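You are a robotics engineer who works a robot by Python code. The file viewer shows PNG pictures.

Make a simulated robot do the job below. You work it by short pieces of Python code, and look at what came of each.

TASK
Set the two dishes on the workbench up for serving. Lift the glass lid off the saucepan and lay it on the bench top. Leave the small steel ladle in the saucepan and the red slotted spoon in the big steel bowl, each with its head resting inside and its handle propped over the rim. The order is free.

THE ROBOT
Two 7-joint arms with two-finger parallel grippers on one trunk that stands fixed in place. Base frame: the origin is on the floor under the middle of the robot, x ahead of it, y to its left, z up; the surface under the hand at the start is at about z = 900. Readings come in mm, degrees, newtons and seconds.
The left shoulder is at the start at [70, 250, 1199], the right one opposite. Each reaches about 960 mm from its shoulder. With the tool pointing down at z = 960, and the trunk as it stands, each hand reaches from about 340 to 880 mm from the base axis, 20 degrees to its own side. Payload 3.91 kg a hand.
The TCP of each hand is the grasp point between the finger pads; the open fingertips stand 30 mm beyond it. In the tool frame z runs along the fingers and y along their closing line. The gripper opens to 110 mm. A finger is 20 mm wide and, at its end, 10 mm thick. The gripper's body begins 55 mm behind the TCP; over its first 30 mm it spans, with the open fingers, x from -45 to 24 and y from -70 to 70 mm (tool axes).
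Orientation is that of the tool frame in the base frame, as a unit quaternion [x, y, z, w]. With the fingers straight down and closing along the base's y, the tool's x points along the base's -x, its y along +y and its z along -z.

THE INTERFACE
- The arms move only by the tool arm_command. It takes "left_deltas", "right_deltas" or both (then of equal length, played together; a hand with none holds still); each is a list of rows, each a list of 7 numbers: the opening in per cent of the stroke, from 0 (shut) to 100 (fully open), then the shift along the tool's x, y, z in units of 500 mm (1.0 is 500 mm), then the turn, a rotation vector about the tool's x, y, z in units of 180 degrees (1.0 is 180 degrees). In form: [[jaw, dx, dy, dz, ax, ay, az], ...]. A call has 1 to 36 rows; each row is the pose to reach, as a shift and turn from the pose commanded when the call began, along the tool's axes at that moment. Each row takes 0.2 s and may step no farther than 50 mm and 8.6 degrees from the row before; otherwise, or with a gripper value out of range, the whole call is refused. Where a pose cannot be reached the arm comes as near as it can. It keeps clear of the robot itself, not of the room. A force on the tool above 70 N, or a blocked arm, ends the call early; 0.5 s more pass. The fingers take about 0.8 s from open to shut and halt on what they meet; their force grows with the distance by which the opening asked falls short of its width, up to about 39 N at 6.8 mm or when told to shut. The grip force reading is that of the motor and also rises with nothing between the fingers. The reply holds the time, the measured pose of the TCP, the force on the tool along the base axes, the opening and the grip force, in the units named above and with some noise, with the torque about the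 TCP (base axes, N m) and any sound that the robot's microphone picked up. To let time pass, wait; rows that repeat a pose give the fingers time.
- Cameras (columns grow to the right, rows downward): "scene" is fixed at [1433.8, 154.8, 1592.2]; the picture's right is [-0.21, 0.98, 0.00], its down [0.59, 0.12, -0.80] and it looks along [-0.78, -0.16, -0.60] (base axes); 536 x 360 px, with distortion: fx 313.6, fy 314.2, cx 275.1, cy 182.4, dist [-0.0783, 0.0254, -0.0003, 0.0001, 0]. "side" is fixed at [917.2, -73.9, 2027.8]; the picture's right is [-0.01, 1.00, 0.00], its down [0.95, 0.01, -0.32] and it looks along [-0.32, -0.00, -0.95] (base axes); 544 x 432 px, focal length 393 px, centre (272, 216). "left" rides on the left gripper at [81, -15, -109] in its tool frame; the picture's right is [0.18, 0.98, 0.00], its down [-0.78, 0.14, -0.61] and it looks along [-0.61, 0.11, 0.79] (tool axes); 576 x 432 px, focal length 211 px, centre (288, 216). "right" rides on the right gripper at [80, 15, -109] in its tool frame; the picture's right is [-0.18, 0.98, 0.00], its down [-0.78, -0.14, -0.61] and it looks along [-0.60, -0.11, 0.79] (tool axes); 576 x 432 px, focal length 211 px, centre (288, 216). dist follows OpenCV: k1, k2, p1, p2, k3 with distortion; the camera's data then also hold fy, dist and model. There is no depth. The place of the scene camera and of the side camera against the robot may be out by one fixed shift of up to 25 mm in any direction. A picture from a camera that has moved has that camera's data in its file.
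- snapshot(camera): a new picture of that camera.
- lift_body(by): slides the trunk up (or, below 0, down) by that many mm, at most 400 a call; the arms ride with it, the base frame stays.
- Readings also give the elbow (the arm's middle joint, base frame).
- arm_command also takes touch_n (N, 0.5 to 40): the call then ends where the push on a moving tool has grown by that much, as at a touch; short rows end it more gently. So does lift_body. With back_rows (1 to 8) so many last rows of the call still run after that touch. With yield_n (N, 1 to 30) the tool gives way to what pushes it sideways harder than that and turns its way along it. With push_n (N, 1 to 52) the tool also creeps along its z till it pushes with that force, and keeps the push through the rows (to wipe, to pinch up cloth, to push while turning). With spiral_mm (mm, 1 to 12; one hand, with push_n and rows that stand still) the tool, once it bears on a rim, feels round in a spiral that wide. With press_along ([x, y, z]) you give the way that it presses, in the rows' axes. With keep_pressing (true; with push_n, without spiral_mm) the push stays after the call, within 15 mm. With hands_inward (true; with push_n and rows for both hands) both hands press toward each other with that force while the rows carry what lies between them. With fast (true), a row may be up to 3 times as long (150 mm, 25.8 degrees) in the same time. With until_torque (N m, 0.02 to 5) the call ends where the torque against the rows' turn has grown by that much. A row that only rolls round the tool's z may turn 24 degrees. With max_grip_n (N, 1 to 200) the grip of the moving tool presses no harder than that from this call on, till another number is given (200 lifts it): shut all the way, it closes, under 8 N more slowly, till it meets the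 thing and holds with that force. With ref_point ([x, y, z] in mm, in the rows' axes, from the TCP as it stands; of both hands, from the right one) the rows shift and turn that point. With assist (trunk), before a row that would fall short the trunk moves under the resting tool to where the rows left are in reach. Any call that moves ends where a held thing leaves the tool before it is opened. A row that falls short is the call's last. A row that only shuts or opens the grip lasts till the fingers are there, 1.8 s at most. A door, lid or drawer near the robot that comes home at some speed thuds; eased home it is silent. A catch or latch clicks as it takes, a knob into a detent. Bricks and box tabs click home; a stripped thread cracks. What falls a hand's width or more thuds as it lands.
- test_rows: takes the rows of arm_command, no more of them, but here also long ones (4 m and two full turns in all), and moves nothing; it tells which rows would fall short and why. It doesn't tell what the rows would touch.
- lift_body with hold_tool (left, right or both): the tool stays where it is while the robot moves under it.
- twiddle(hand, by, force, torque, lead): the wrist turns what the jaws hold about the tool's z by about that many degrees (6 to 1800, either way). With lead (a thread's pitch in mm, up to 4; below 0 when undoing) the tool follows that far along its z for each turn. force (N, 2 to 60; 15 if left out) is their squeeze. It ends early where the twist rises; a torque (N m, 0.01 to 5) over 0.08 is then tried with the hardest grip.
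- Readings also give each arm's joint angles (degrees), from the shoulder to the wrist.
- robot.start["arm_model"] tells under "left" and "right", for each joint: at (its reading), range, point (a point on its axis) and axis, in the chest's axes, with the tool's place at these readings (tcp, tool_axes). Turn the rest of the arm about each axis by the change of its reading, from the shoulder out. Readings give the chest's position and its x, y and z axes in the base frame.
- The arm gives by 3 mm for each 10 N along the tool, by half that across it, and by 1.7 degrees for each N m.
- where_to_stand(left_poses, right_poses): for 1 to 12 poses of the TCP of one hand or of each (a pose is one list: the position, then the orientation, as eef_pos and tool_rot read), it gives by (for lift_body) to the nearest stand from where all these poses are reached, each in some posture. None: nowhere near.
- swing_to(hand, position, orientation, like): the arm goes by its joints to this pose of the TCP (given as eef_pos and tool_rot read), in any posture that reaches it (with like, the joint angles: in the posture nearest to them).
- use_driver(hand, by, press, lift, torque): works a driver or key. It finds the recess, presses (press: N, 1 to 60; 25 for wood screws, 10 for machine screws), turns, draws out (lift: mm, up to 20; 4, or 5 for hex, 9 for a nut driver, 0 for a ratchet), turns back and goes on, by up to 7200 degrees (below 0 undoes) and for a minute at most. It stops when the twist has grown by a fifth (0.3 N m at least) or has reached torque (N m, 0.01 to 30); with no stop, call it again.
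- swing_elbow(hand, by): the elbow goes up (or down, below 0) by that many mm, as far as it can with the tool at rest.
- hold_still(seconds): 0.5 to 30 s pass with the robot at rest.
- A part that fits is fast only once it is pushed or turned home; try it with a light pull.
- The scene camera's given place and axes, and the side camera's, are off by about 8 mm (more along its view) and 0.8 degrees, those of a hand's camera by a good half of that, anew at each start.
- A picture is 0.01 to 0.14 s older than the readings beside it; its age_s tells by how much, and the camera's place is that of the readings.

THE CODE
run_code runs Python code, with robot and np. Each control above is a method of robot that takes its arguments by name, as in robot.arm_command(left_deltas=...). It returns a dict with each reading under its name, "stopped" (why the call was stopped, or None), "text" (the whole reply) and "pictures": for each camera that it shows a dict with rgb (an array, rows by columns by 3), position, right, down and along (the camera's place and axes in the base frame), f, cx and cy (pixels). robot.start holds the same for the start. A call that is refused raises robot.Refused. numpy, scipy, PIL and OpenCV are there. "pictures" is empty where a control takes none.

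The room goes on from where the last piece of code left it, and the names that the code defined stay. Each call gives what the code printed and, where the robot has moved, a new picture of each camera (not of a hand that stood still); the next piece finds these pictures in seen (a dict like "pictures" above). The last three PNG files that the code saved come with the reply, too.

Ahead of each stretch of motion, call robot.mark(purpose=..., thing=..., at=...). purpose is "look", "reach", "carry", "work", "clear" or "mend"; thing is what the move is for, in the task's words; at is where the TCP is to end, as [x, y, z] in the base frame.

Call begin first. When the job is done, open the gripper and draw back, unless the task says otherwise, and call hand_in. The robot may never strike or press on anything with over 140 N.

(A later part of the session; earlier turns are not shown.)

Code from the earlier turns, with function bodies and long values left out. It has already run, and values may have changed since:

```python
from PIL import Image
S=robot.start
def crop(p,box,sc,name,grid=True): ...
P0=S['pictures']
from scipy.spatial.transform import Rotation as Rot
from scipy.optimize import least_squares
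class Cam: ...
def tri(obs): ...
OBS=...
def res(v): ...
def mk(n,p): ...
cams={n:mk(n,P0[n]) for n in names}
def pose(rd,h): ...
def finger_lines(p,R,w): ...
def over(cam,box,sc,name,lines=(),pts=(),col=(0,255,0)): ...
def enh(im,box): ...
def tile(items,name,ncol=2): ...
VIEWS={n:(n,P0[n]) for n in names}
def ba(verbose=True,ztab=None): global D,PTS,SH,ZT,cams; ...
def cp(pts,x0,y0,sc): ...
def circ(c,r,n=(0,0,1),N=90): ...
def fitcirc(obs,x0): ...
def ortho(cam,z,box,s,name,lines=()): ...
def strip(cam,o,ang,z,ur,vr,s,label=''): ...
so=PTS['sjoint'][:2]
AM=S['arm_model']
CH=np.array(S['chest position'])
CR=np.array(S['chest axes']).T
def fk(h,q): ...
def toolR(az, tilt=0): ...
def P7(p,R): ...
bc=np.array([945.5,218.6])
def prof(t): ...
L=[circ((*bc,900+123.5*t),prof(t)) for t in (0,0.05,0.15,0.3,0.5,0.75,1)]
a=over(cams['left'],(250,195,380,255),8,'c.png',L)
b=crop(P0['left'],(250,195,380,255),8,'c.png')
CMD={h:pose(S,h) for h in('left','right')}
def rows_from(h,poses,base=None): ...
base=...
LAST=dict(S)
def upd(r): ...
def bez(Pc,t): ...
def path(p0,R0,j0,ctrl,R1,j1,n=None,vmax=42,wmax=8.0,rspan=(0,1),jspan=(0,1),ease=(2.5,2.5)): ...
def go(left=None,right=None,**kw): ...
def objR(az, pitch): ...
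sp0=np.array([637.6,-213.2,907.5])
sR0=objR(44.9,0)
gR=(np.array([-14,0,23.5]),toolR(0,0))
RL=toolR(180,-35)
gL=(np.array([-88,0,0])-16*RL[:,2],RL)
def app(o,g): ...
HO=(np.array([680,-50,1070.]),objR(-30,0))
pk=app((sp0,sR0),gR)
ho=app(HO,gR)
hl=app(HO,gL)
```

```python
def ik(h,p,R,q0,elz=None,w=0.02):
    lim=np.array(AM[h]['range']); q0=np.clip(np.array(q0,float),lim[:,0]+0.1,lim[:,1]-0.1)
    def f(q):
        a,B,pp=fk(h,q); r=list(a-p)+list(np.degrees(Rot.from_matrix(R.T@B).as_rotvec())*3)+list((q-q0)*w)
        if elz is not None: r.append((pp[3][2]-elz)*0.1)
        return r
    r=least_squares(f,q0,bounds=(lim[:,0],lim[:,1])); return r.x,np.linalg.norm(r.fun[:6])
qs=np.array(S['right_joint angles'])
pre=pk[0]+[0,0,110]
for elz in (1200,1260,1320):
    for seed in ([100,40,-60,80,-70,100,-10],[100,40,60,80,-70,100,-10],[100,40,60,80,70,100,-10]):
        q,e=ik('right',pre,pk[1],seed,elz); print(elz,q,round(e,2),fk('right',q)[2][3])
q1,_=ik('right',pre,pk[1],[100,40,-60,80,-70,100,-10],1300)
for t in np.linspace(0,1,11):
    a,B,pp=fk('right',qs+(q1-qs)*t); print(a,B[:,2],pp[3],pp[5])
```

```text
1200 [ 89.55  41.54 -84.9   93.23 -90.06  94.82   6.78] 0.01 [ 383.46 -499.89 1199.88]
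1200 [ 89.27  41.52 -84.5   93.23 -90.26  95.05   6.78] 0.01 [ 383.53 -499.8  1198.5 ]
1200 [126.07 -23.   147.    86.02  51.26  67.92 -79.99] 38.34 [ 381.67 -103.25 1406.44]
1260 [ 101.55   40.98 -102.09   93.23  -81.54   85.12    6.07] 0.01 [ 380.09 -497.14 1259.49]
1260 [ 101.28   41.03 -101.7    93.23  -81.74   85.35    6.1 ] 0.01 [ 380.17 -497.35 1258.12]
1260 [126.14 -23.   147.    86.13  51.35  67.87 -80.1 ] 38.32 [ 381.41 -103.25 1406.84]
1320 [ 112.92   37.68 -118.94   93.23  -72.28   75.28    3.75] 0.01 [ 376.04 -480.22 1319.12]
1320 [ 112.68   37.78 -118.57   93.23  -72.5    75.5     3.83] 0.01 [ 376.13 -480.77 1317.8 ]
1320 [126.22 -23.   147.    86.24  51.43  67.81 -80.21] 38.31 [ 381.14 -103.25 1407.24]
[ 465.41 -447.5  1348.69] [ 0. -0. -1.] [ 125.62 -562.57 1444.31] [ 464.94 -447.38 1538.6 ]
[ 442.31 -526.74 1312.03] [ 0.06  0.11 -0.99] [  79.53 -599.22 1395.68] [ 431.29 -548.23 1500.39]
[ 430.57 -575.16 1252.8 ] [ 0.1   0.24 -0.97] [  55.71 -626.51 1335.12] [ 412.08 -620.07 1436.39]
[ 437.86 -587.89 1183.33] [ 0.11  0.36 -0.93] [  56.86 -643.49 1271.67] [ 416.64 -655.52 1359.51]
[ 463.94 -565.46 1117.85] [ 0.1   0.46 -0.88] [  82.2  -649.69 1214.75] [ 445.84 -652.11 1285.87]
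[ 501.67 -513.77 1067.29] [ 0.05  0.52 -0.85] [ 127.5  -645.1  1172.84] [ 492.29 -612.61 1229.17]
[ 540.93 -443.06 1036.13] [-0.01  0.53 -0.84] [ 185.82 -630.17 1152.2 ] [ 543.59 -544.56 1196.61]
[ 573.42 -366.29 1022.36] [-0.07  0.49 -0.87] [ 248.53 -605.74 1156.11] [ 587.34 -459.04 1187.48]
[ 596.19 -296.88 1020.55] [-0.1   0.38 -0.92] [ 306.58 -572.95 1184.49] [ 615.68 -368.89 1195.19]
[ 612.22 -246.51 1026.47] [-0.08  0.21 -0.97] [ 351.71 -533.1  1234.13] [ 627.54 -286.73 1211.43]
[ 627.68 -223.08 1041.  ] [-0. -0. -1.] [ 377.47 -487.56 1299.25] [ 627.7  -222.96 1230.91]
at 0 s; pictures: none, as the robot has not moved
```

```python
w=[cams['side'].at((161,89),0),cams['side'].at((187,69),0),cams['scene'].at((320,139),0),cams['scene'].at((410,111),0),cams['scene'].at((257,160),0)]
print(np.array(w)); n=np.array([0.712,0.702]); print([round(float(a[:2]@n)) for a in w], 'elbow',np.array([56,-643])@n)
pre=np.array([615,-235,1190.])
q1,_=ik('right',pre,pk[1],[100,40,-90,80,-70,100,0],1340); print(q1)
for t in np.linspace(0,1,11):
    a,B,pp=fk('right',qs+(q1-qs)*t); print(a,B[:,2],pp[3],pp[5])
print('spray',tri([(cams['scene'],(65,83)),(cams['right'],(8,170))]))
print('cup',tri([(cams['scene'],(85,133)),(cams['side'],(27,225))]))
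print('pens',tri([(cams['scene'],(67,153)),(cams['side'],(32,281)),(cams['right'],(230.5,247))]))
```

```text
[[ -590.7   -780.76     0.  ]
 [ -739.61  -633.76     0.  ]
 [-1453.27    51.36     0.  ]
 [-2427.29  1093.53     0.  ]
 [ -925.6   -487.11     0.  ]]
[-969, -971, -999, -961, -1001] elbow -411.51399999999995
[ 116.91   40.67 -102.8    89.98  -69.84   95.19    3.04]
[ 465.41 -447.5  1348.69] [ 0. -0. -1.] [ 125.62 -562.57 1444.31] [ 464.94 -447.38 1538.6 ]
[ 435.98 -524.11 1324.65] [ 0.06  0.12 -0.99] [  76.74 -598.52 1397.04] [ 424.74 -546.01 1512.95]
[ 419.41 -572.06 1278.41] [ 0.1   0.24 -0.96] [  51.31 -625.51 1337.32] [ 400.31 -618.37 1461.59]
[ 423.65 -587.54 1222.47] [ 0.12  0.37 -0.92] [  52.13 -642.69 1274.93] [ 401.47 -657.7  1397.54]
[ 448.59 -571.11 1170.96] [ 0.1   0.47 -0.87] [  78.08 -649.56 1220.06] [ 429.48 -661.17 1337.05]
[ 487.12 -527.55 1134.82] [ 0.05  0.54 -0.84] [ 124.33 -646.06 1181.66] [ 477.   -630.22 1294.25]
[ 528.87 -465.1  1118.73] [-0.01  0.55 -0.83] [ 183.05 -632.51 1166.2 ] [ 531.18 -570.32 1276.81]
[ 564.67 -394.25 1121.03] [-0.07  0.51 -0.86] [ 244.65 -609.61 1176.7 ] [ 578.46 -490.14 1284.36]
[ 589.95 -326.07 1136.33] [-0.1   0.39 -0.91] [ 299.26 -578.34 1212.42] [ 609.21 -400.31 1310.06]
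[ 605.42 -270.53 1159.68] [-0.08  0.22 -0.97] [ 338.11 -539.87 1269.09] [ 620.34 -311.9  1344.42]
[ 615. -235. 1190.] [-0. -0. -1.] [ 354.7  -495.49 1339.68] [ 615.01 -234.88 1379.91]
spray (array([ 455.58, -876.15, 1166.  ]), array([ 2.55,  2.81, -0.8 ,  1.21]))
cup (array([ 617.6 , -710.72, 1059.52]), array([-0.57, -0.01,  0.34, -0.2 ]))
pens (array([ 761.51, -661.95, 1068.36]), array([-0.52, -0.07,  0.62, -0.1 , -0.31,  0.13]))
at 0 s; pictures: none, as the robot has not moved
```

```python
robot.mark(purpose='reach',thing='red slotted spoon',at=[float(a) for a in pk[0]])
r=upd(robot.swing_to(hand='right',position=[615,-235,1185],orientation=P7(pre,pk[1])[3:],like=[float(a) for a in q1])); print(r['text'])
print(robot.test_rows(right_deltas=rows_from('right',[(pk[0]+[0,0,70],pk[1],45),(*pk,45),(pk[0]+[0,0,70],pk[1],45),(*ho,45),(ho[0]+[0,0,60],ho[1],45),((462,-360,1130),toolR(0),60),((462,-360,1045),toolR(0),60),((700,-205,1080),toolR(20),60),((700,-205,955),toolR(20),60),((581,-119,1000),toolR(40),60),((581,-119,930),toolR(40),60),((500,-330,1130),toolR(40,32),60),((485,-340,1000),toolR(40,32),60)]))['text'])
```

```text
time_s: 6.4
left_eef_pos: [648.9, 109.7, 1243.6]
left_tool_rot: [0.0, 1.0, 0.001, -0.001]
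left_wrist_force: [-0.7, -0.1, 0.4]
left_moment: [-0.01, 0.0, -0.01]
left_grip_width: 109.8
left_finger_force: 0.1
left_joint angles: [102.6, 21.6, -73.0, 74.7, -83.9, 113.7, -123.8]
left_elbow: [435.1, 380.1, 1284.6]
right_eef_pos: [615.6, -234.0, 1185.9]
right_tool_rot: [0.924, 0.381, 0.0, -0.004]
right_wrist_force: [0.1, 0.1, -0.3]
right_moment: [0.01, 0.02, -0.02]
right_grip_width: 109.8
right_finger_force: 0.1
right_joint angles: [115.1, 41.4, -99.7, 91.1, -71.1, 96.4, 4.2]
right_elbow: [355.8, -501.4, 1327.0]
trunk travel left (down, up): [-634.0, 306.0]
chest position: [5.5, -1.6, 1197.9]
chest axes: [[1.0, 0.0, -0.0045], [0.0, 1.0, 0.0005], [0.0045, -0.0005, 1.0]]
every row is in reach
at 6 s; pictures: scene, right, side
```

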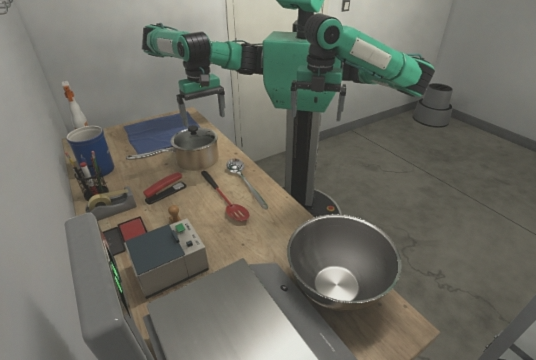

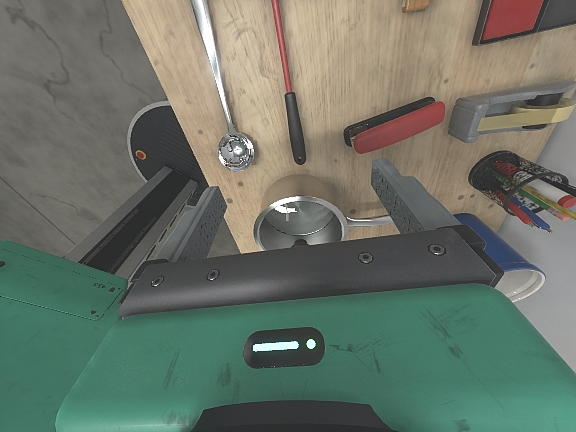

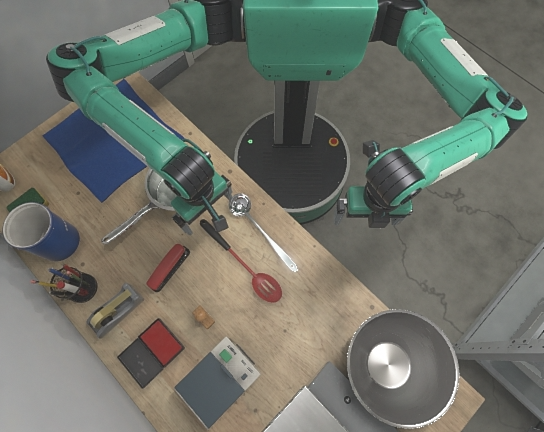

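```python
P1=dict(seen); VIEWS['r1']=('right',P1['right']); c=mk('right',P1['right'])
for k in 'ABCEFK': print(k,c.proj(PTS[k]))
print(c.proj(PTS['sjoint']))
over(c,(170,0,470,260),4,'a.png',pts=[PTS[k] for k in list('ABCEFK')+['sjoint','knob']]);
crop(P1['right'],(180,80,380,260),6,'b.png');
```

```text
A [[230.05 198.51]]
B [[241.16 181.24]]
C [[200.89 129.11]]
E [[336.96 158.11]]
F [[448.88  77.03]]
K [[354.   209.48]]
[[290.4   88.08]]
at 6 s; pictures: a.png, b.png
```

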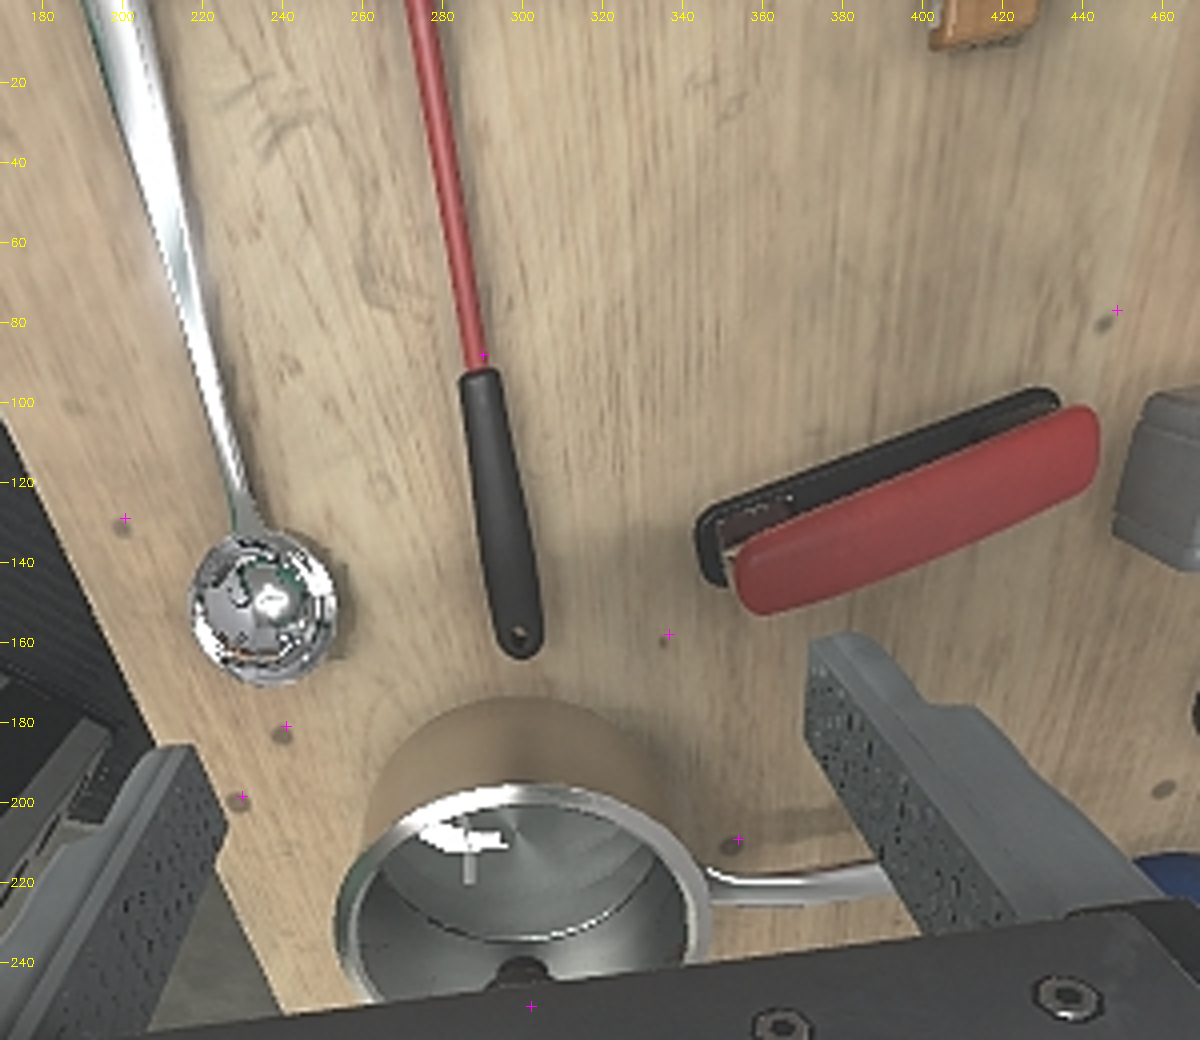

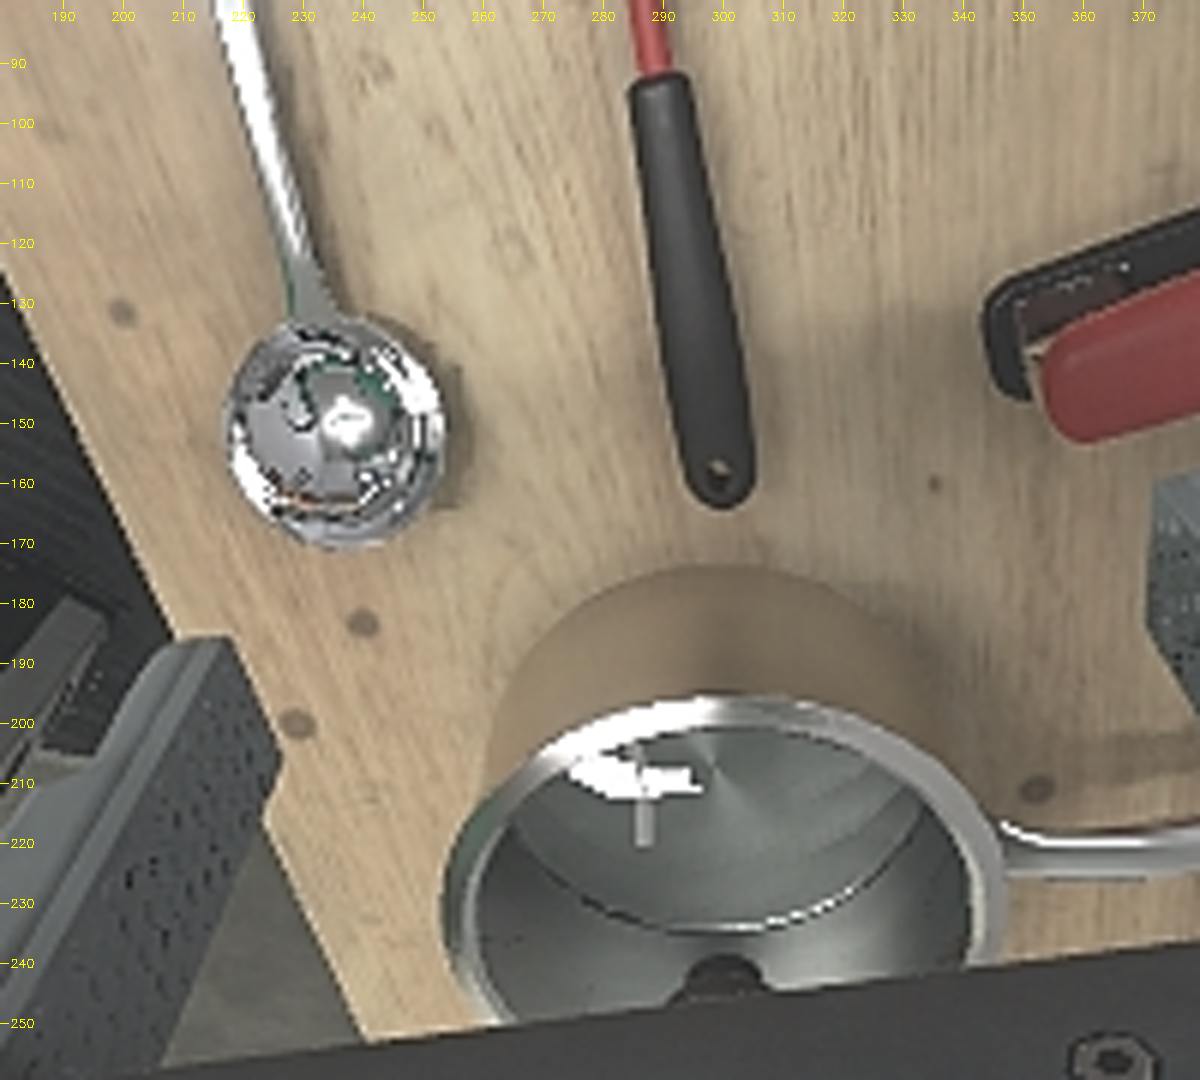

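```python
for k,uv in dict(A=(298,725),B=(363,624),C=(123,313),E=(935,484),K=(1037,789)).items(): OBS[k]['r1']=tuple(cp(uv,180,80,6))
OBS['F']['r1']=tuple(cp((1103,324),170,0,4)); OBS['I']['r1']=tuple(cp((1163,789),170,0,4))
ba()
Image.fromarray(np.vstack([strip(cams[n],so,np.radians(44.9),ZT+8,(-135,225),(-45,45),3.2,n) for n in ('side','left','right','r1')])).save('a.png')
```

```text
[[-4.91 -0.08  6.38  0.72 -0.23  0.01]
 [ 2.91  0.71 -6.27  0.26  0.57 -0.25]
 [-0.83  5.61 -6.39  0.37  0.2  -0.06]
 [-4.23  3.85  5.44  0.55 -0.57  0.  ]] [  5.65  -4.48 -16.41 898.65  24.19 -63.36  44.65  24.46  25.91   6.23 -86.88] 26.931045041930712 sd zt 1.4631400430486117 [0.82 0.75 1.48]
[-0.55  0.14 -1.24 -0.15  1.58  0.02 -0.69 -0.6  -0.99 -0.44  0.18  0.19  0.21  0.36  0.61 -0.63  0.6  -0.36 -0.03 -0.87 -0.4   0.92  0.69 -0.35  1.06  1.98
  0.22  0.32 -0.34  1.66 -0.05  0.14 -0.12  0.07 -0.25  0.19 -0.36  0.18  0.03  0.13 -0.52  0.12 -0.11 -0.03 -0.06 -0.3  -0.2  -0.22 -0.04 -0.09]
A [ 383.74 -222.98  898.84] [-0.12  0.15  0.03 -0.03 -0.09  0.09 -0.12  0.06]
B [ 435.98 -224.11  898.14] [-0.01 -0.15  0.04 -0.    0.09 -0.08]
C [ 490.66 -116.72  899.18] [-0.11 -0.05  0.03 -0.04 -0.04  0.01  0.   -0.08]
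D [621.97  33.41 899.59] [ 0.09 -0.04 -0.01  0.05 -0.06  0.  ]
E [ 588.31 -354.33  898.21] [ 0.06 -0.06 -0.02  0.    0.04 -0.02]
F [ 783.74 -407.43  897.69] [-0.08 -0.13  0.11  0.05  0.01 -0.16  0.11 -0.1 ]
G [793.96 186.85 899.24] [-0.17 -0.13 -0.1   0.26  0.3  -0.05]
H [ 460.15 -683.64  898.91] [ 0.09  0.07 -0.15  0.08  0.18 -0.02]
I [ 679.47 -633.07  898.  ] [-0.06 -0.12 -0.    0.05 -0.02 -0.1 ]
J [859.57 -53.24 899.19] [-0.1   0.04  0.11 -0.02]
K [ 518.96 -469.3   898.62] [ 0.07 -0.1   0.15  0.08  0.19  0.06]
Cl [ 491.77 -605.75  901.9 ] [-0.07  0.01  0.05 -0.03]
T1 [1024.    459.17  896.98] [-0.15  0.03  0.13 -0.04]
T2 [ -34.31 -596.1   897.27] [-0.09  0.04  0.14 -0.02]
lhole [681.94 -31.08 900.91] [ 0.5   0.26 -0.21 -0.44 -0.28 -0.4  -0.07  0.19]
knob [ 459.89 -360.02 1039.97] [ 0.08  0.2   0.07 -0.13 -0.35 -0.12]
sjoint [ 634.78 -212.8   908.32] [ 0.26  0.12 -0.21 -0.29  0.08 -0.22 -0.1   0.19]
phole [ 634.07 -535.36  993.15] [ 0.58  0.02 -0.19 -0.03 -0.54 -0.21]
bowlc [943.57 218.26 901.49] [-0.09 -0.08 -0.1   0.06  0.19  0.11]
estop [-95.05 211.83 268.03] [-0.02  0.    0.02 -0.  ]
at 6 s; pictures: a.png
```

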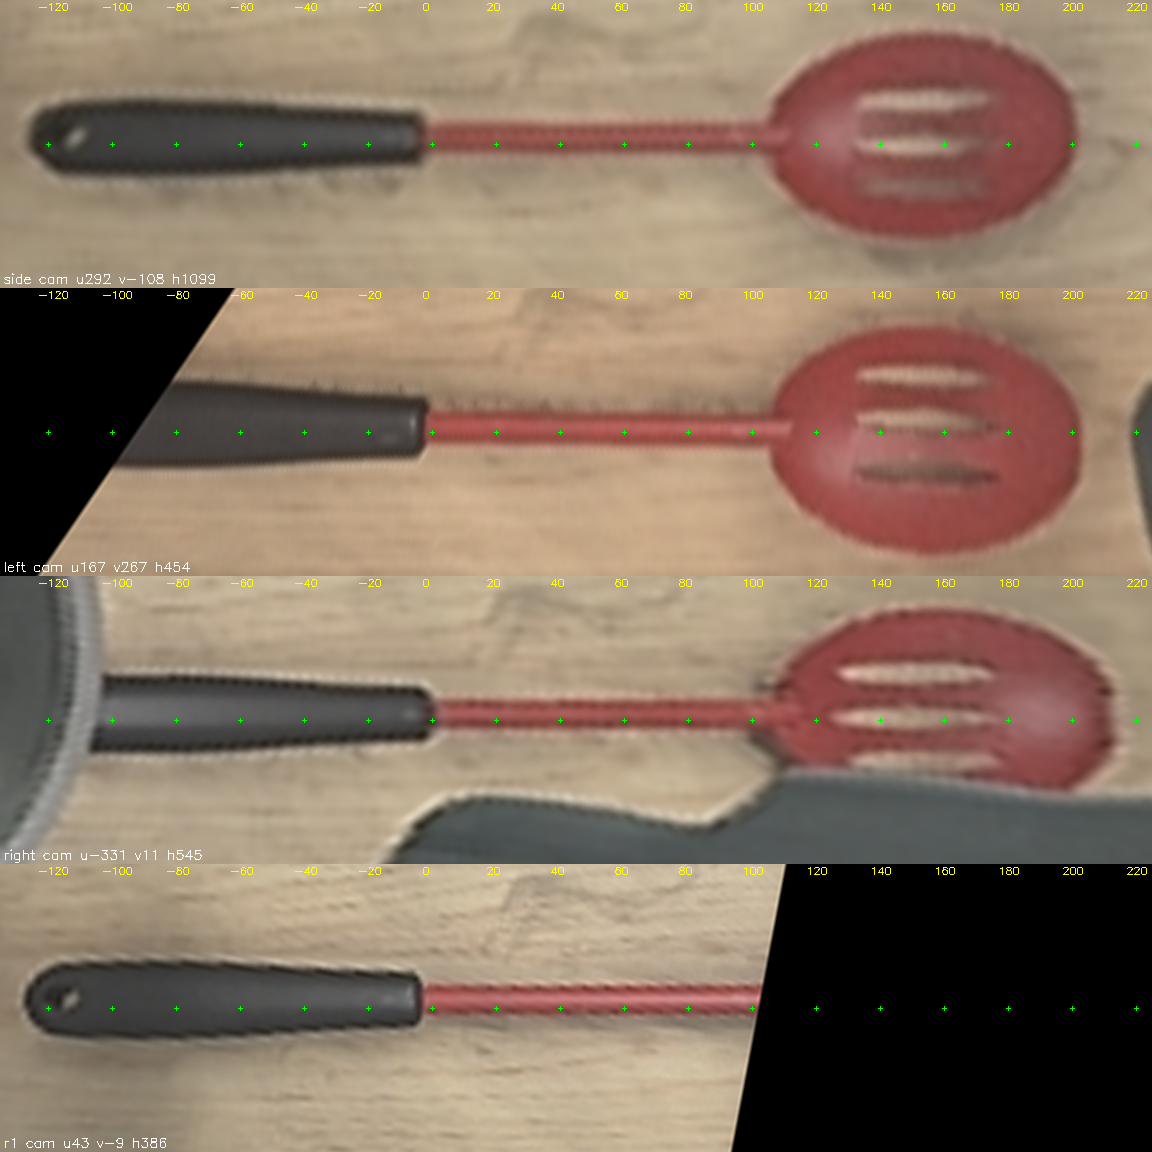

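```python
sp0=np.array([634.8,-212.6,907.3]); sR0=objR(44.8,0); gR=(np.array([-15,0,23.5]),toolR(0,0)); pk=app((sp0,sR0),gR)
robot.mark(purpose='reach',thing='red slotted spoon',at=[float(a) for a in pk[0]])
p,R=CMD['right']
r=go(right=path(p,R,100,[pk[0]+[0,0,140],pk[0]+[0,0,10]],pk[1],42,vmax=40,jspan=(0,0.8),ease=(2,4)))
p,R=CMD['right']
r=go(right=path(p,R,42,[pk[0]],pk[1],42,n=2,ease=(0,0)),touch_n=4)
print(pk[0])
```

```text
time_s: 8.6
left_eef_pos: [648.9, 109.6, 1243.7]
left_tool_rot: [0.0, 1.0, 0.001, -0.001]
left_wrist_force: [-0.6, -0.2, 0.0]
left_moment: [-0.03, -0.02, -0.01]
left_grip_width: 109.8
left_finger_force: 0.0
left_joint angles: [102.6, 21.6, -73.0, 74.7, -83.9, 113.8, -123.8]
left_elbow: [438.2, 381.8, 1285.9]
right_eef_pos: [625.2, -225.6, 938.5]
right_tool_rot: [0.924, 0.382, 0.0, 0.002]
right_wrist_force: [1.7, -0.8, -0.5]
right_moment: [0.01, 0.02, 0.01]
right_grip_width: 46.1
right_finger_force: 0.1
right_joint angles: [96.6, 40.4, -109.3, 94.1, -86.3, 74.8, 7.6]
right_elbow: [388.6, -493.9, 1230.3]
right joints allow a turn about the tool's z of: [160.0, -180.0]
trunk travel left (down, up): [-634.0, 306.0]
chest position: [5.4, -1.2, 1196.2]
chest axes: [[1.0, 0.0, -0.0046], [0.0, 1.0, 0.0006], [0.0046, -0.0006, 1.0]]
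time_s: 9.5
left_eef_pos: [649.0, 109.7, 1243.6]
left_tool_rot: [0.0, 1.0, 0.001, -0.001]
left_wrist_force: [-0.1, 0.0, 0.1]
left_moment: [-0.01, 0.01, 0.05]
left_grip_width: 109.8
left_finger_force: 0.1
left_joint angles: [102.6, 21.6, -73.0, 74.7, -83.9, 113.8, -123.8]
left_elbow: [440.2, 378.5, 1286.5]
right_eef_pos: [624.3, -222.3, 930.9]
right_tool_rot: [0.924, 0.382, 0.0, 0.002]
right_wrist_force: [0.0, -0.4, 0.1]
right_moment: [0.04, -0.01, 0.0]
right_grip_width: 46.1
right_finger_force: 0.0
right_joint angles: [96.0, 40.1, -109.4, 94.2, -86.8, 74.2, 8.1]
right_elbow: [388.9, -492.5, 1223.9]
right joints allow a turn about the tool's z of: [160.0, -180.0]
trunk travel left (down, up): [-634.0, 306.0]
chest position: [5.4, -1.1, 1196.2]
chest axes: [[1.0, 0.0, -0.0046], [0.0, 1.0, 0.0005], [0.0046, -0.0005, 1.0]]
[ 624.16 -223.17  930.8 ]
at 9 s; pictures: scene, right, side
```

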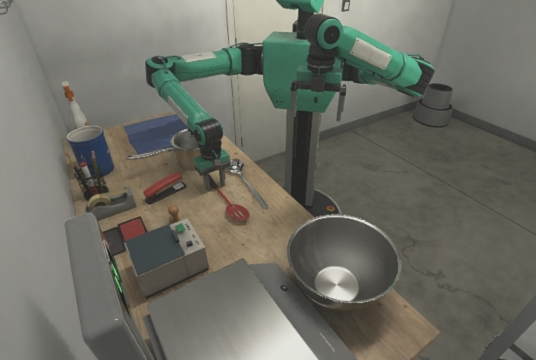

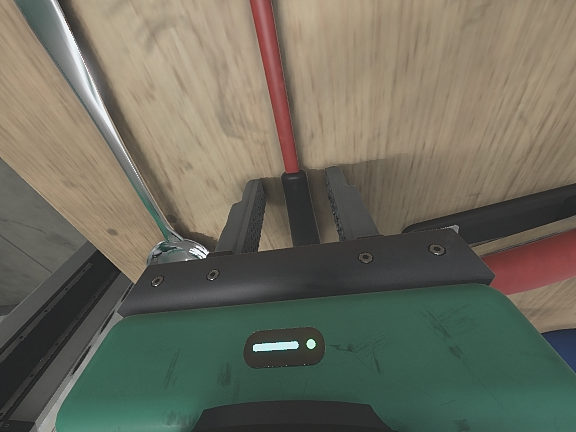

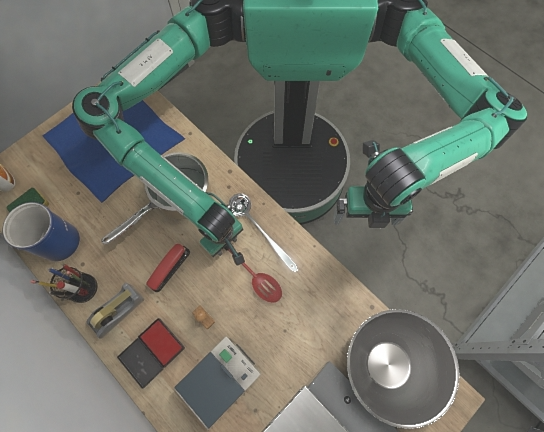

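```python
P2=dict(seen); VIEWS['r2']=('right',P2['right'])
def brief(r):
    print('t',r['time_s'],'stopped:',r['stopped'])
    for h in('left','right'): print(' ',h,r[h+'_eef_pos'],r[h+'_tool_rot'],'F',r[h+'_wrist_force'],'M',r[h+'_moment'],'w',r[h+'_grip_width'],r[h+'_finger_force'],r[h+'_joint angles'])
    for l in r['text'].splitlines():
        if not l.startswith(('left_','right_','time_s','trunk','chest')): print('  *',l)
def go(left=None,right=None,**kw):
    a={}
    if left is not None: a['left_deltas']=rows_from('left',left)
    if right is not None: a['right_deltas']=rows_from('right',right)
    r=upd(robot.arm_command(**a,**kw)); brief(r); return r
def jaw(h,j,**kw):
    r=upd(robot.arm_command(**{h+'_deltas':[[j,0,0,0,0,0,0]]},**kw)); brief(r); return r
r=jaw('right',0,max_grip_n=30)
if 12<r['right_grip_width']<22:
    p,R=CMD['right']; pl,Rl=CMD['left']
    ho=app(HO,gR); hl=app(HO,gL); prel=hl[0]-55*hl[1][:,2]
    robot.mark(purpose='carry',thing='red slotted spoon',at=[float(a) for a in ho[0]])
    pr=path(p,R,0,[p+[0,0,110],p+[10,40,165],ho[0]],ho[1],0,rspan=(0.2,1),wmax=7,vmax=30,ease=(3,3.5))
    pL=path(pl,Rl,100,[hl[0]-130*hl[1][:,2],prel],hl[1],48,n=len(pr),ease=(3,4))
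    print(len(pr))
    r=go(left=pL,right=pr)
```

```text
t 10.9 stopped: None
  left [649.0, 109.8, 1243.6] [0.0, 1.0, 0.001, -0.001] F [0.1, -0.1, -1.1] M [0.0, -0.01, 0.0] w 109.8 0.1 [102.6, 21.6, -73.0, 74.7, -83.9, 113.8, -123.8]
  right [623.7, -223.1, 931.5] [0.924, 0.383, -0.002, 0.0] F [-0.2, -0.1, 0.5] M [0.05, 0.0, 0.03] w 18.9 26.7 [96.0, 40.2, -109.3, 94.1, -86.5, 74.3, 7.8]
  * right joints allow a turn about the tool's z of: [160.0, -180.0]
17
t 15.4 stopped: None
  left [566.3, 13.8, 1129.4] [0.246, 0.922, -0.078, 0.29] F [0.4, 0.3, -0.1] M [-0.04, -0.01, 0.0] w 52.3 0.2 [99.4, 30.3, -86.5, 115.5, -108.7, 74.6, -121.1]
  right [666.5, -43.7, 1092.9] [0.966, -0.258, 0.003, 0.001] F [-0.3, 0.1, -1.2] M [0.04, 0.0, 0.03] w 18.9 27.0 [108.1, 16.0, -105.4, 76.2, -71.1, 84.4, 86.9]
  * left joints allow a turn about the tool's z of: [50.0, -320.0]
  * right joints allow a turn about the tool's z of: [90.0, -260.0]
at 15 s; pictures: scene, right, left, side
```

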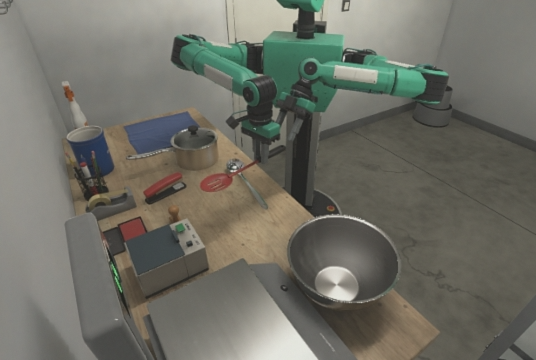

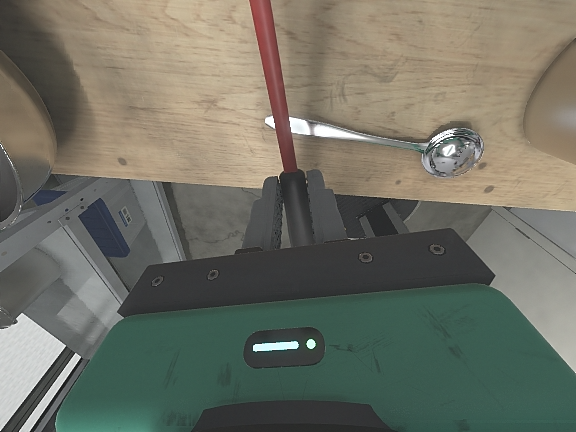

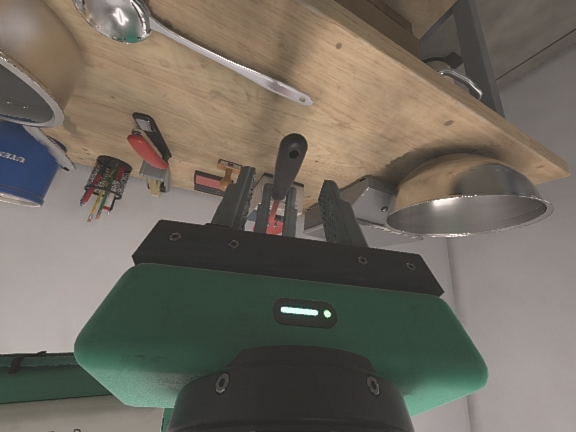

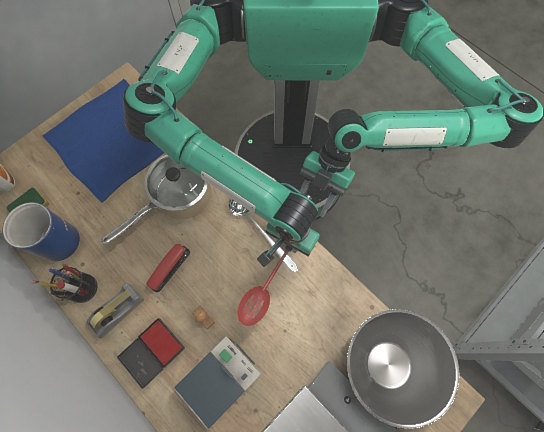

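```python
P3=dict(seen); VIEWS['r3']=('right',P3['right']); VIEWS['l3']=('left',P3['left'])
def inv_app(t,g): R=t[1]@g[1].T; return t[0]-R@g[0],R
def spoon_lines(o):
    t=np.linspace(0,2*np.pi,40)
    head=np.stack([156+48*np.cos(t),32*np.sin(t),5+3*np.cos(t)],1)
    hd=np.array([[0,8.5,0],[-80,12,0],[-112,11,0],[-124,0,0],[-112,-11,0],[-80,-12,0],[0,-8.5,0],[0,8.5,0]])
    return [o[0]+a@o[1].T for a in (head,hd,np.array([[0,0,0],[110,0,2]]))]
so3=inv_app(CMD['right'],gR); print(so3[0])
a=over(mk('scene',P3['scene']),(190,130,290,210),6,'a.png',spoon_lines(so3)); b=over(mk('left',P3['left']),(210,120,360,240),4,'a.png',spoon_lines(so3))
c=over(mk('side',P3['side']),(210,250,310,330),6,'a.png',spoon_lines(so3)); d=over(mk('right',P3['right']),(140,0,440,240),2,'a.png',spoon_lines(so3))
Image.fromarray(np.vstack([np.hstack([a,b]),np.hstack([c,d])])).save('a.png')
over(mk('left',P3['left']),(290,20,576,250),4,'b.png',pts=[PTS[k] for k in ['D','G','J','T1','lhole']]);
over(mk('right',P3['right']),(100,80,520,220),3,'c.png',pts=[PTS[k] for k in ['A','B','C','D','G','J','lhole']]);
```

```text
[ 679.63  -51.26 1069.5 ]
at 15 s; pictures: a.png, b.png, c.png
```

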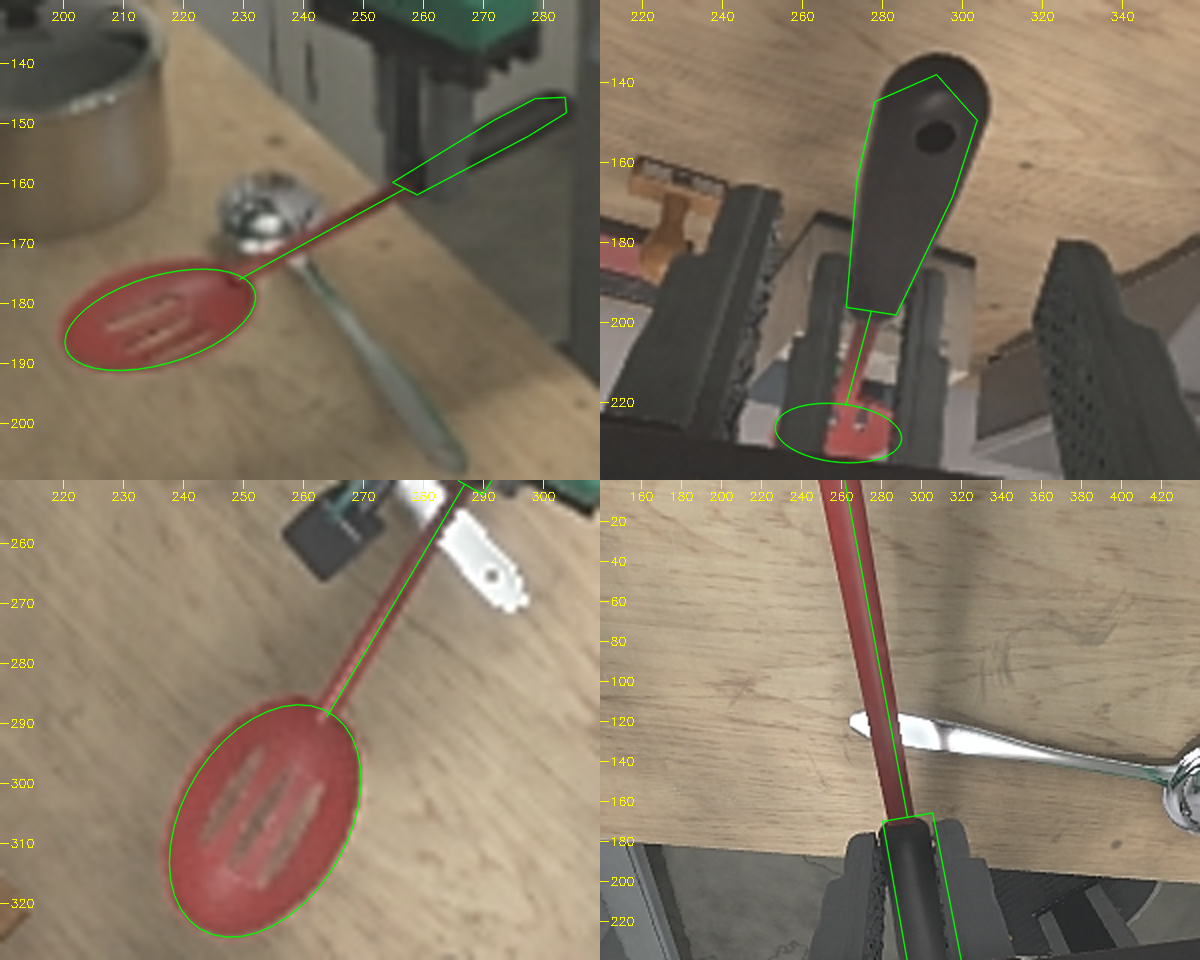

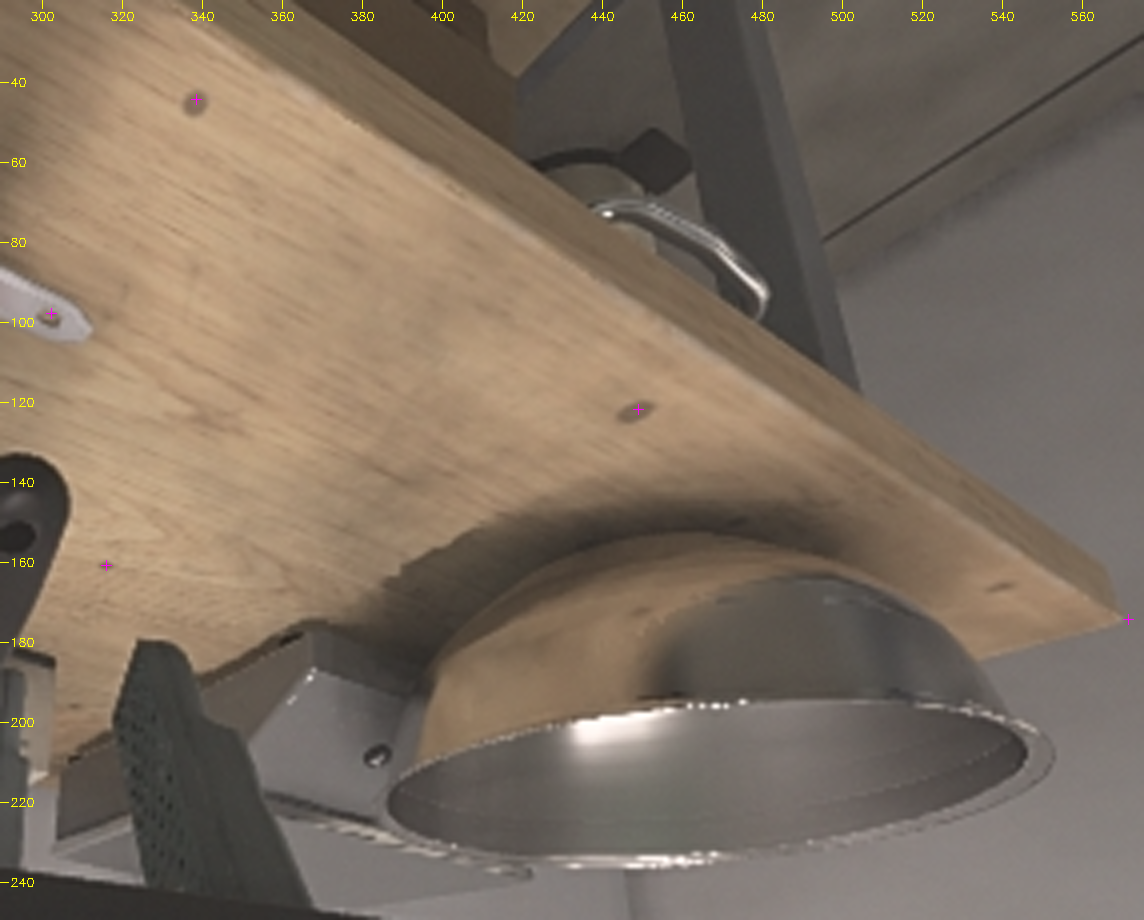

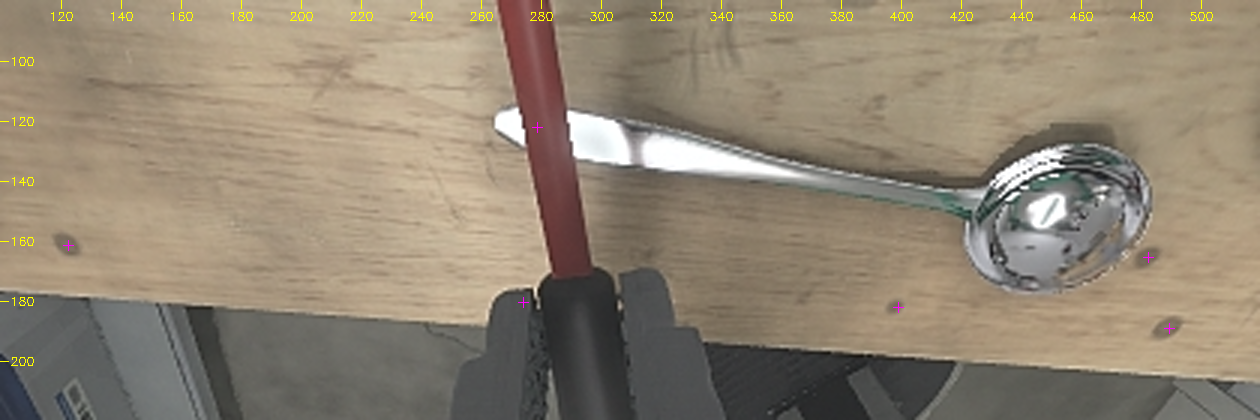

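```python
for k,uv in dict(D=(195,103),G=(635,411),J=(106,566),lhole=(49,319)).items(): OBS[k]['l3']=tuple(cp(uv,290,20,4))
for k,uv in dict(A=(1167,327),B=(1147,257),C=(895,306),G=(67,244)).items(): OBS[k]['r3']=tuple(cp(uv,100,80,3))
ba(False)
bowl=fitcirc([(cams['side'],cp([(530,195),(284,450),(848,530),(600,793),(350,280),(760,305),(770,720),(375,690)],290,270,5)),
 (cams['scene'],cp([(480,123),(236,305),(808,380),(560,567),(300,180),(700,192),(745,505),(320,485)],240,190,5)),
 (cams['l3'],cp([(381,803),(1056,750),(830,699),(620,866),(560,720),(900,830)],290,20,4))],[946,218,1020,140]); print(bowl,PTS['bowlc'])
bc=bowl[0][:2]
sil=[(cams['l3'],u) for u in cp([(418,760),(425,705),(440,655),(480,610),(540,570),(620,542),(700,532),(780,543),(860,573),(930,612),(975,655),(1005,705)],290,20,4)]
sil+=[(cams['left'],(310,206)),(cams['scene'],(345,309.5)),(cams['right'],(493,235))]
zs=np.arange(899,1024,8.)
for z in zs: print(z,np.sort([round(float(np.linalg.norm(c.at(u,z)[:2]-bc)),1) for c,u in sil])[:4])
so3=inv_app(CMD['right'],gR); so3=(so3[0],so3[1]@objR(-0.6,-0.6)); hl=app(so3,gL); print(hl[0])
robot.mark(purpose='reach',thing='red slotted spoon',at=[float(a) for a in hl[0]])
p,R=CMD['left']; r=go(left=path(p,R,48,[hl[0]],hl[1],40,vmax=18,ease=(2,3)))
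```

```text
[[-4.66 -0.13  6.35  0.7  -0.21  0.07]
 [ 2.67  0.74 -6.38  0.26  0.61 -0.21]
 [-0.88  5.5  -7.16  0.29  0.2  -0.07]
 [-4.17  3.82  4.86  0.5  -0.59  0.07]] [  5.81  -5.13 -16.2  899.24  24.13 -63.5   45.02  24.67  25.92   6.28 -87.23] 30.672519829046504 sd zt 0.8364267068279467 [0.6  0.57 0.87]
[-0.61  0.31 -1.29 -0.05  1.6  -0.21 -0.77 -0.44 -1.04 -0.28  0.25  0.27  0.26  0.41  1.18 -0.51  1.14 -0.42 -0.37 -0.92 -0.68  0.73  0.97 -0.22  1.32  1.97
 -0.38  0.32 -0.85  1.51  0.03  0.19 -0.08  0.1  -0.31  0.19 -0.46  0.17  0.03  0.1  -0.54  0.26 -0.14  0.04 -0.02 -0.4  -0.11 -0.41 -0.03 -0.07]
(array([ 943.22,  217.48, 1022.56,  130.06]), array([ 0.04, -0.13,  1.28,  0.28, -0.95, -0.45,  0.02, -0.22,  0.82, -0.3 ,  0.18, -0.37, -0.66,  3.28, -1.91,  3.52, -4.42, -0.34, -1.25,  3.35,  2.99,
       -4.78])) [944.18 217.97 902.05]
899.0 [51.3 53.4 54.7 65.6]
907.0 [64.1 64.8 65.6 68.9]
915.0 [74.9 75.1 75.9 77.4]
923.0 [82.5 83.1 84.  84.3]
931.0 [89.  89.6 90.4 90.8]
939.0 [93.7 94.4 94.4 95. ]
947.0 [ 98.5  99.8 100.3 100.8]
955.0 [100.  103.4 106.4 106.4]
963.0 [100.5 108.3 110.3 112. ]
971.0 [104.4 113.2 115.8 117.1]
979.0 [110.9 111.3 116.5 118.1]
987.0 [105.9 119.5 120.7 123.1]
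995.0 [105.3 121.5 125.6 128.1]
1003.0 [109.2 120.7 133.1 134.4]
1011.0 [117.1 124.1 138.1 145.6]
1019.0 [128.3 131.5 143.1 151.7]
[ 595.73   -1.82 1080.97]
t 17.0 stopped: None
  left [595.1, -1.3, 1081.7] [0.251, 0.917, -0.081, 0.3] F [-0.1, -0.7, -0.5] M [0.02, -0.02, -0.02] w 45.6 0.0 [94.7, 28.0, -89.6, 111.3, -115.6, 69.9, -122.1]
  right [666.1, -44.0, 1092.6] [0.965, -0.262, 0.001, 0.0] F [-0.6, 0.5, -0.3] M [0.02, 0.04, -0.02] w 18.9 27.1 [108.1, 16.1, -105.4, 76.3, -71.0, 84.4, 87.4]
  * left joints allow a turn about the tool's z of: [60.0, -340.0]
at 17 s; pictures: scene, left, side
```

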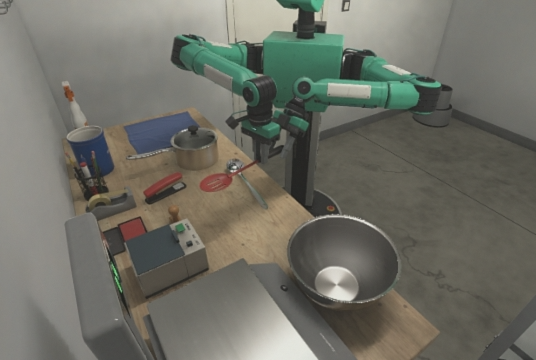

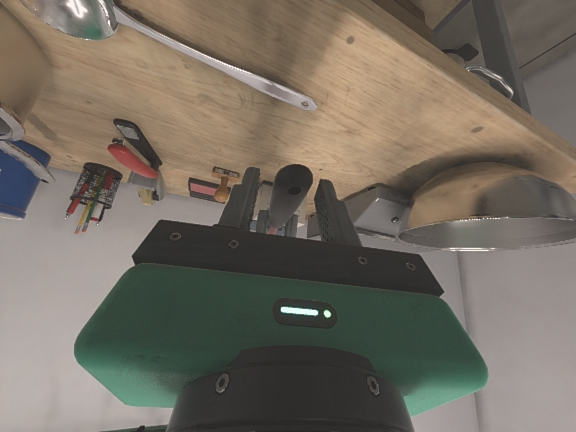

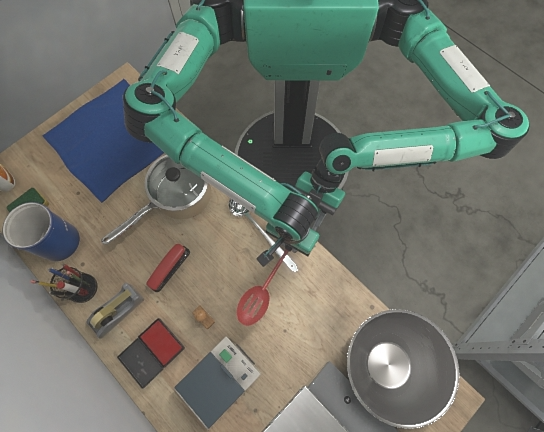

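```python
P4=dict(seen); VIEWS['l4']=('left',P4['left'])
r=jaw('left',0,max_grip_n=35)
bc=np.array([943.8,217.8]); ZB=1022.8
pr_=np.array([0,54,62,73,81,87.5,93,98,103,107,112,118,123]); pz_=np.array([902,902,907,915,923,931,939,947,955,963,975,995,1022])
ss,tt=np.meshgrid(np.linspace(-1,1,41),np.linspace(-1,1,21)); m=ss**2+tt**2<=1; ss=ss[m]; tt=tt[m]
for nm,dep in (('par',1-ss**2-tt**2),('ell',np.sqrt(np.clip(1-ss**2-tt**2,0,1)))):
    H=np.stack([156+48*ss,32*tt,6+4*ss-14*dep],1)
    for th in (20,22,24,25,26,27,28,30,32):
        Rb=objR(0,th)
        for uc in np.arange(20,-70,-0.5):
            o=np.array([-125,0,ZB])-Rb@np.array([uc,0,-6.5]); Q=o+H@Rb.T
            gap=Q[:,2]-np.interp(np.hypot(Q[:,0],Q[:,1]),pr_,pz_)
            if gap.min()<0: break
        print(nm,th,uc,Q[gap.argmin()],'com z',round(o[2],1))
```

```text
t 18.1 stopped: None
  left [595.5, -1.4, 1081.4] [0.251, 0.917, -0.081, 0.298] F [-0.2, -1.0, 0.4] M [-0.02, -0.02, -0.02] w 24.8 34.5 [94.6, 28.0, -89.6, 111.2, -115.3, 69.9, -122.2]
  right [666.2, -44.0, 1092.5] [0.965, -0.262, 0.001, 0.0] F [0.8, 0.6, -0.8] M [0.06, 0.06, -0.01] w 18.9 26.4 [108.0, 16.1, -105.4, 76.2, -71.0, 84.4, 87.4]
  * left joints allow a turn about the tool's z of: [60.0, -340.0]
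par 20 -34.0 [104.29   0.   956.9 ] com z 1017.3
par 22 -32.0 [100.     0.   949.69] com z 1016.8
par 24 -30.0 [ 95.48   0.   942.7 ] com z 1016.5
par 25 -29.5 [ 93.6    0.   939.07] com z 1016.2
par 26 -28.5 [ 91.2    0.   935.71] com z 1016.1
par 27 -27.5 [ 88.76   0.   932.4 ] com z 1016.1
par 28 -26.5 [ 86.27   0.   929.16] com z 1016.1
par 30 -24.5 [ 81.14   0.   922.84] com z 1016.2
par 32 -22.0 [ 75.4    0.   917.03] com z 1016.7
ell 20 -34.0 [104.29   0.   956.9 ] com z 1017.3
ell 22 -32.0 [100.     0.   949.69] com z 1016.8
ell 24 -30.0 [ 95.48   0.   942.7 ] com z 1016.5
ell 25 -29.5 [ 93.6    0.   939.07] com z 1016.2
ell 26 -28.5 [ 91.2    0.   935.71] com z 1016.1
ell 27 -27.5 [ 88.76   0.   932.4 ] com z 1016.1
ell 28 -26.5 [ 86.27   0.   929.16] com z 1016.1
ell 30 -24.5 [ 81.14   0.   922.84] com z 1016.2
ell 32 -22.0 [ 75.4    0.   917.03] com z 1016.7
at 18 s; pictures: scene, left, side
```

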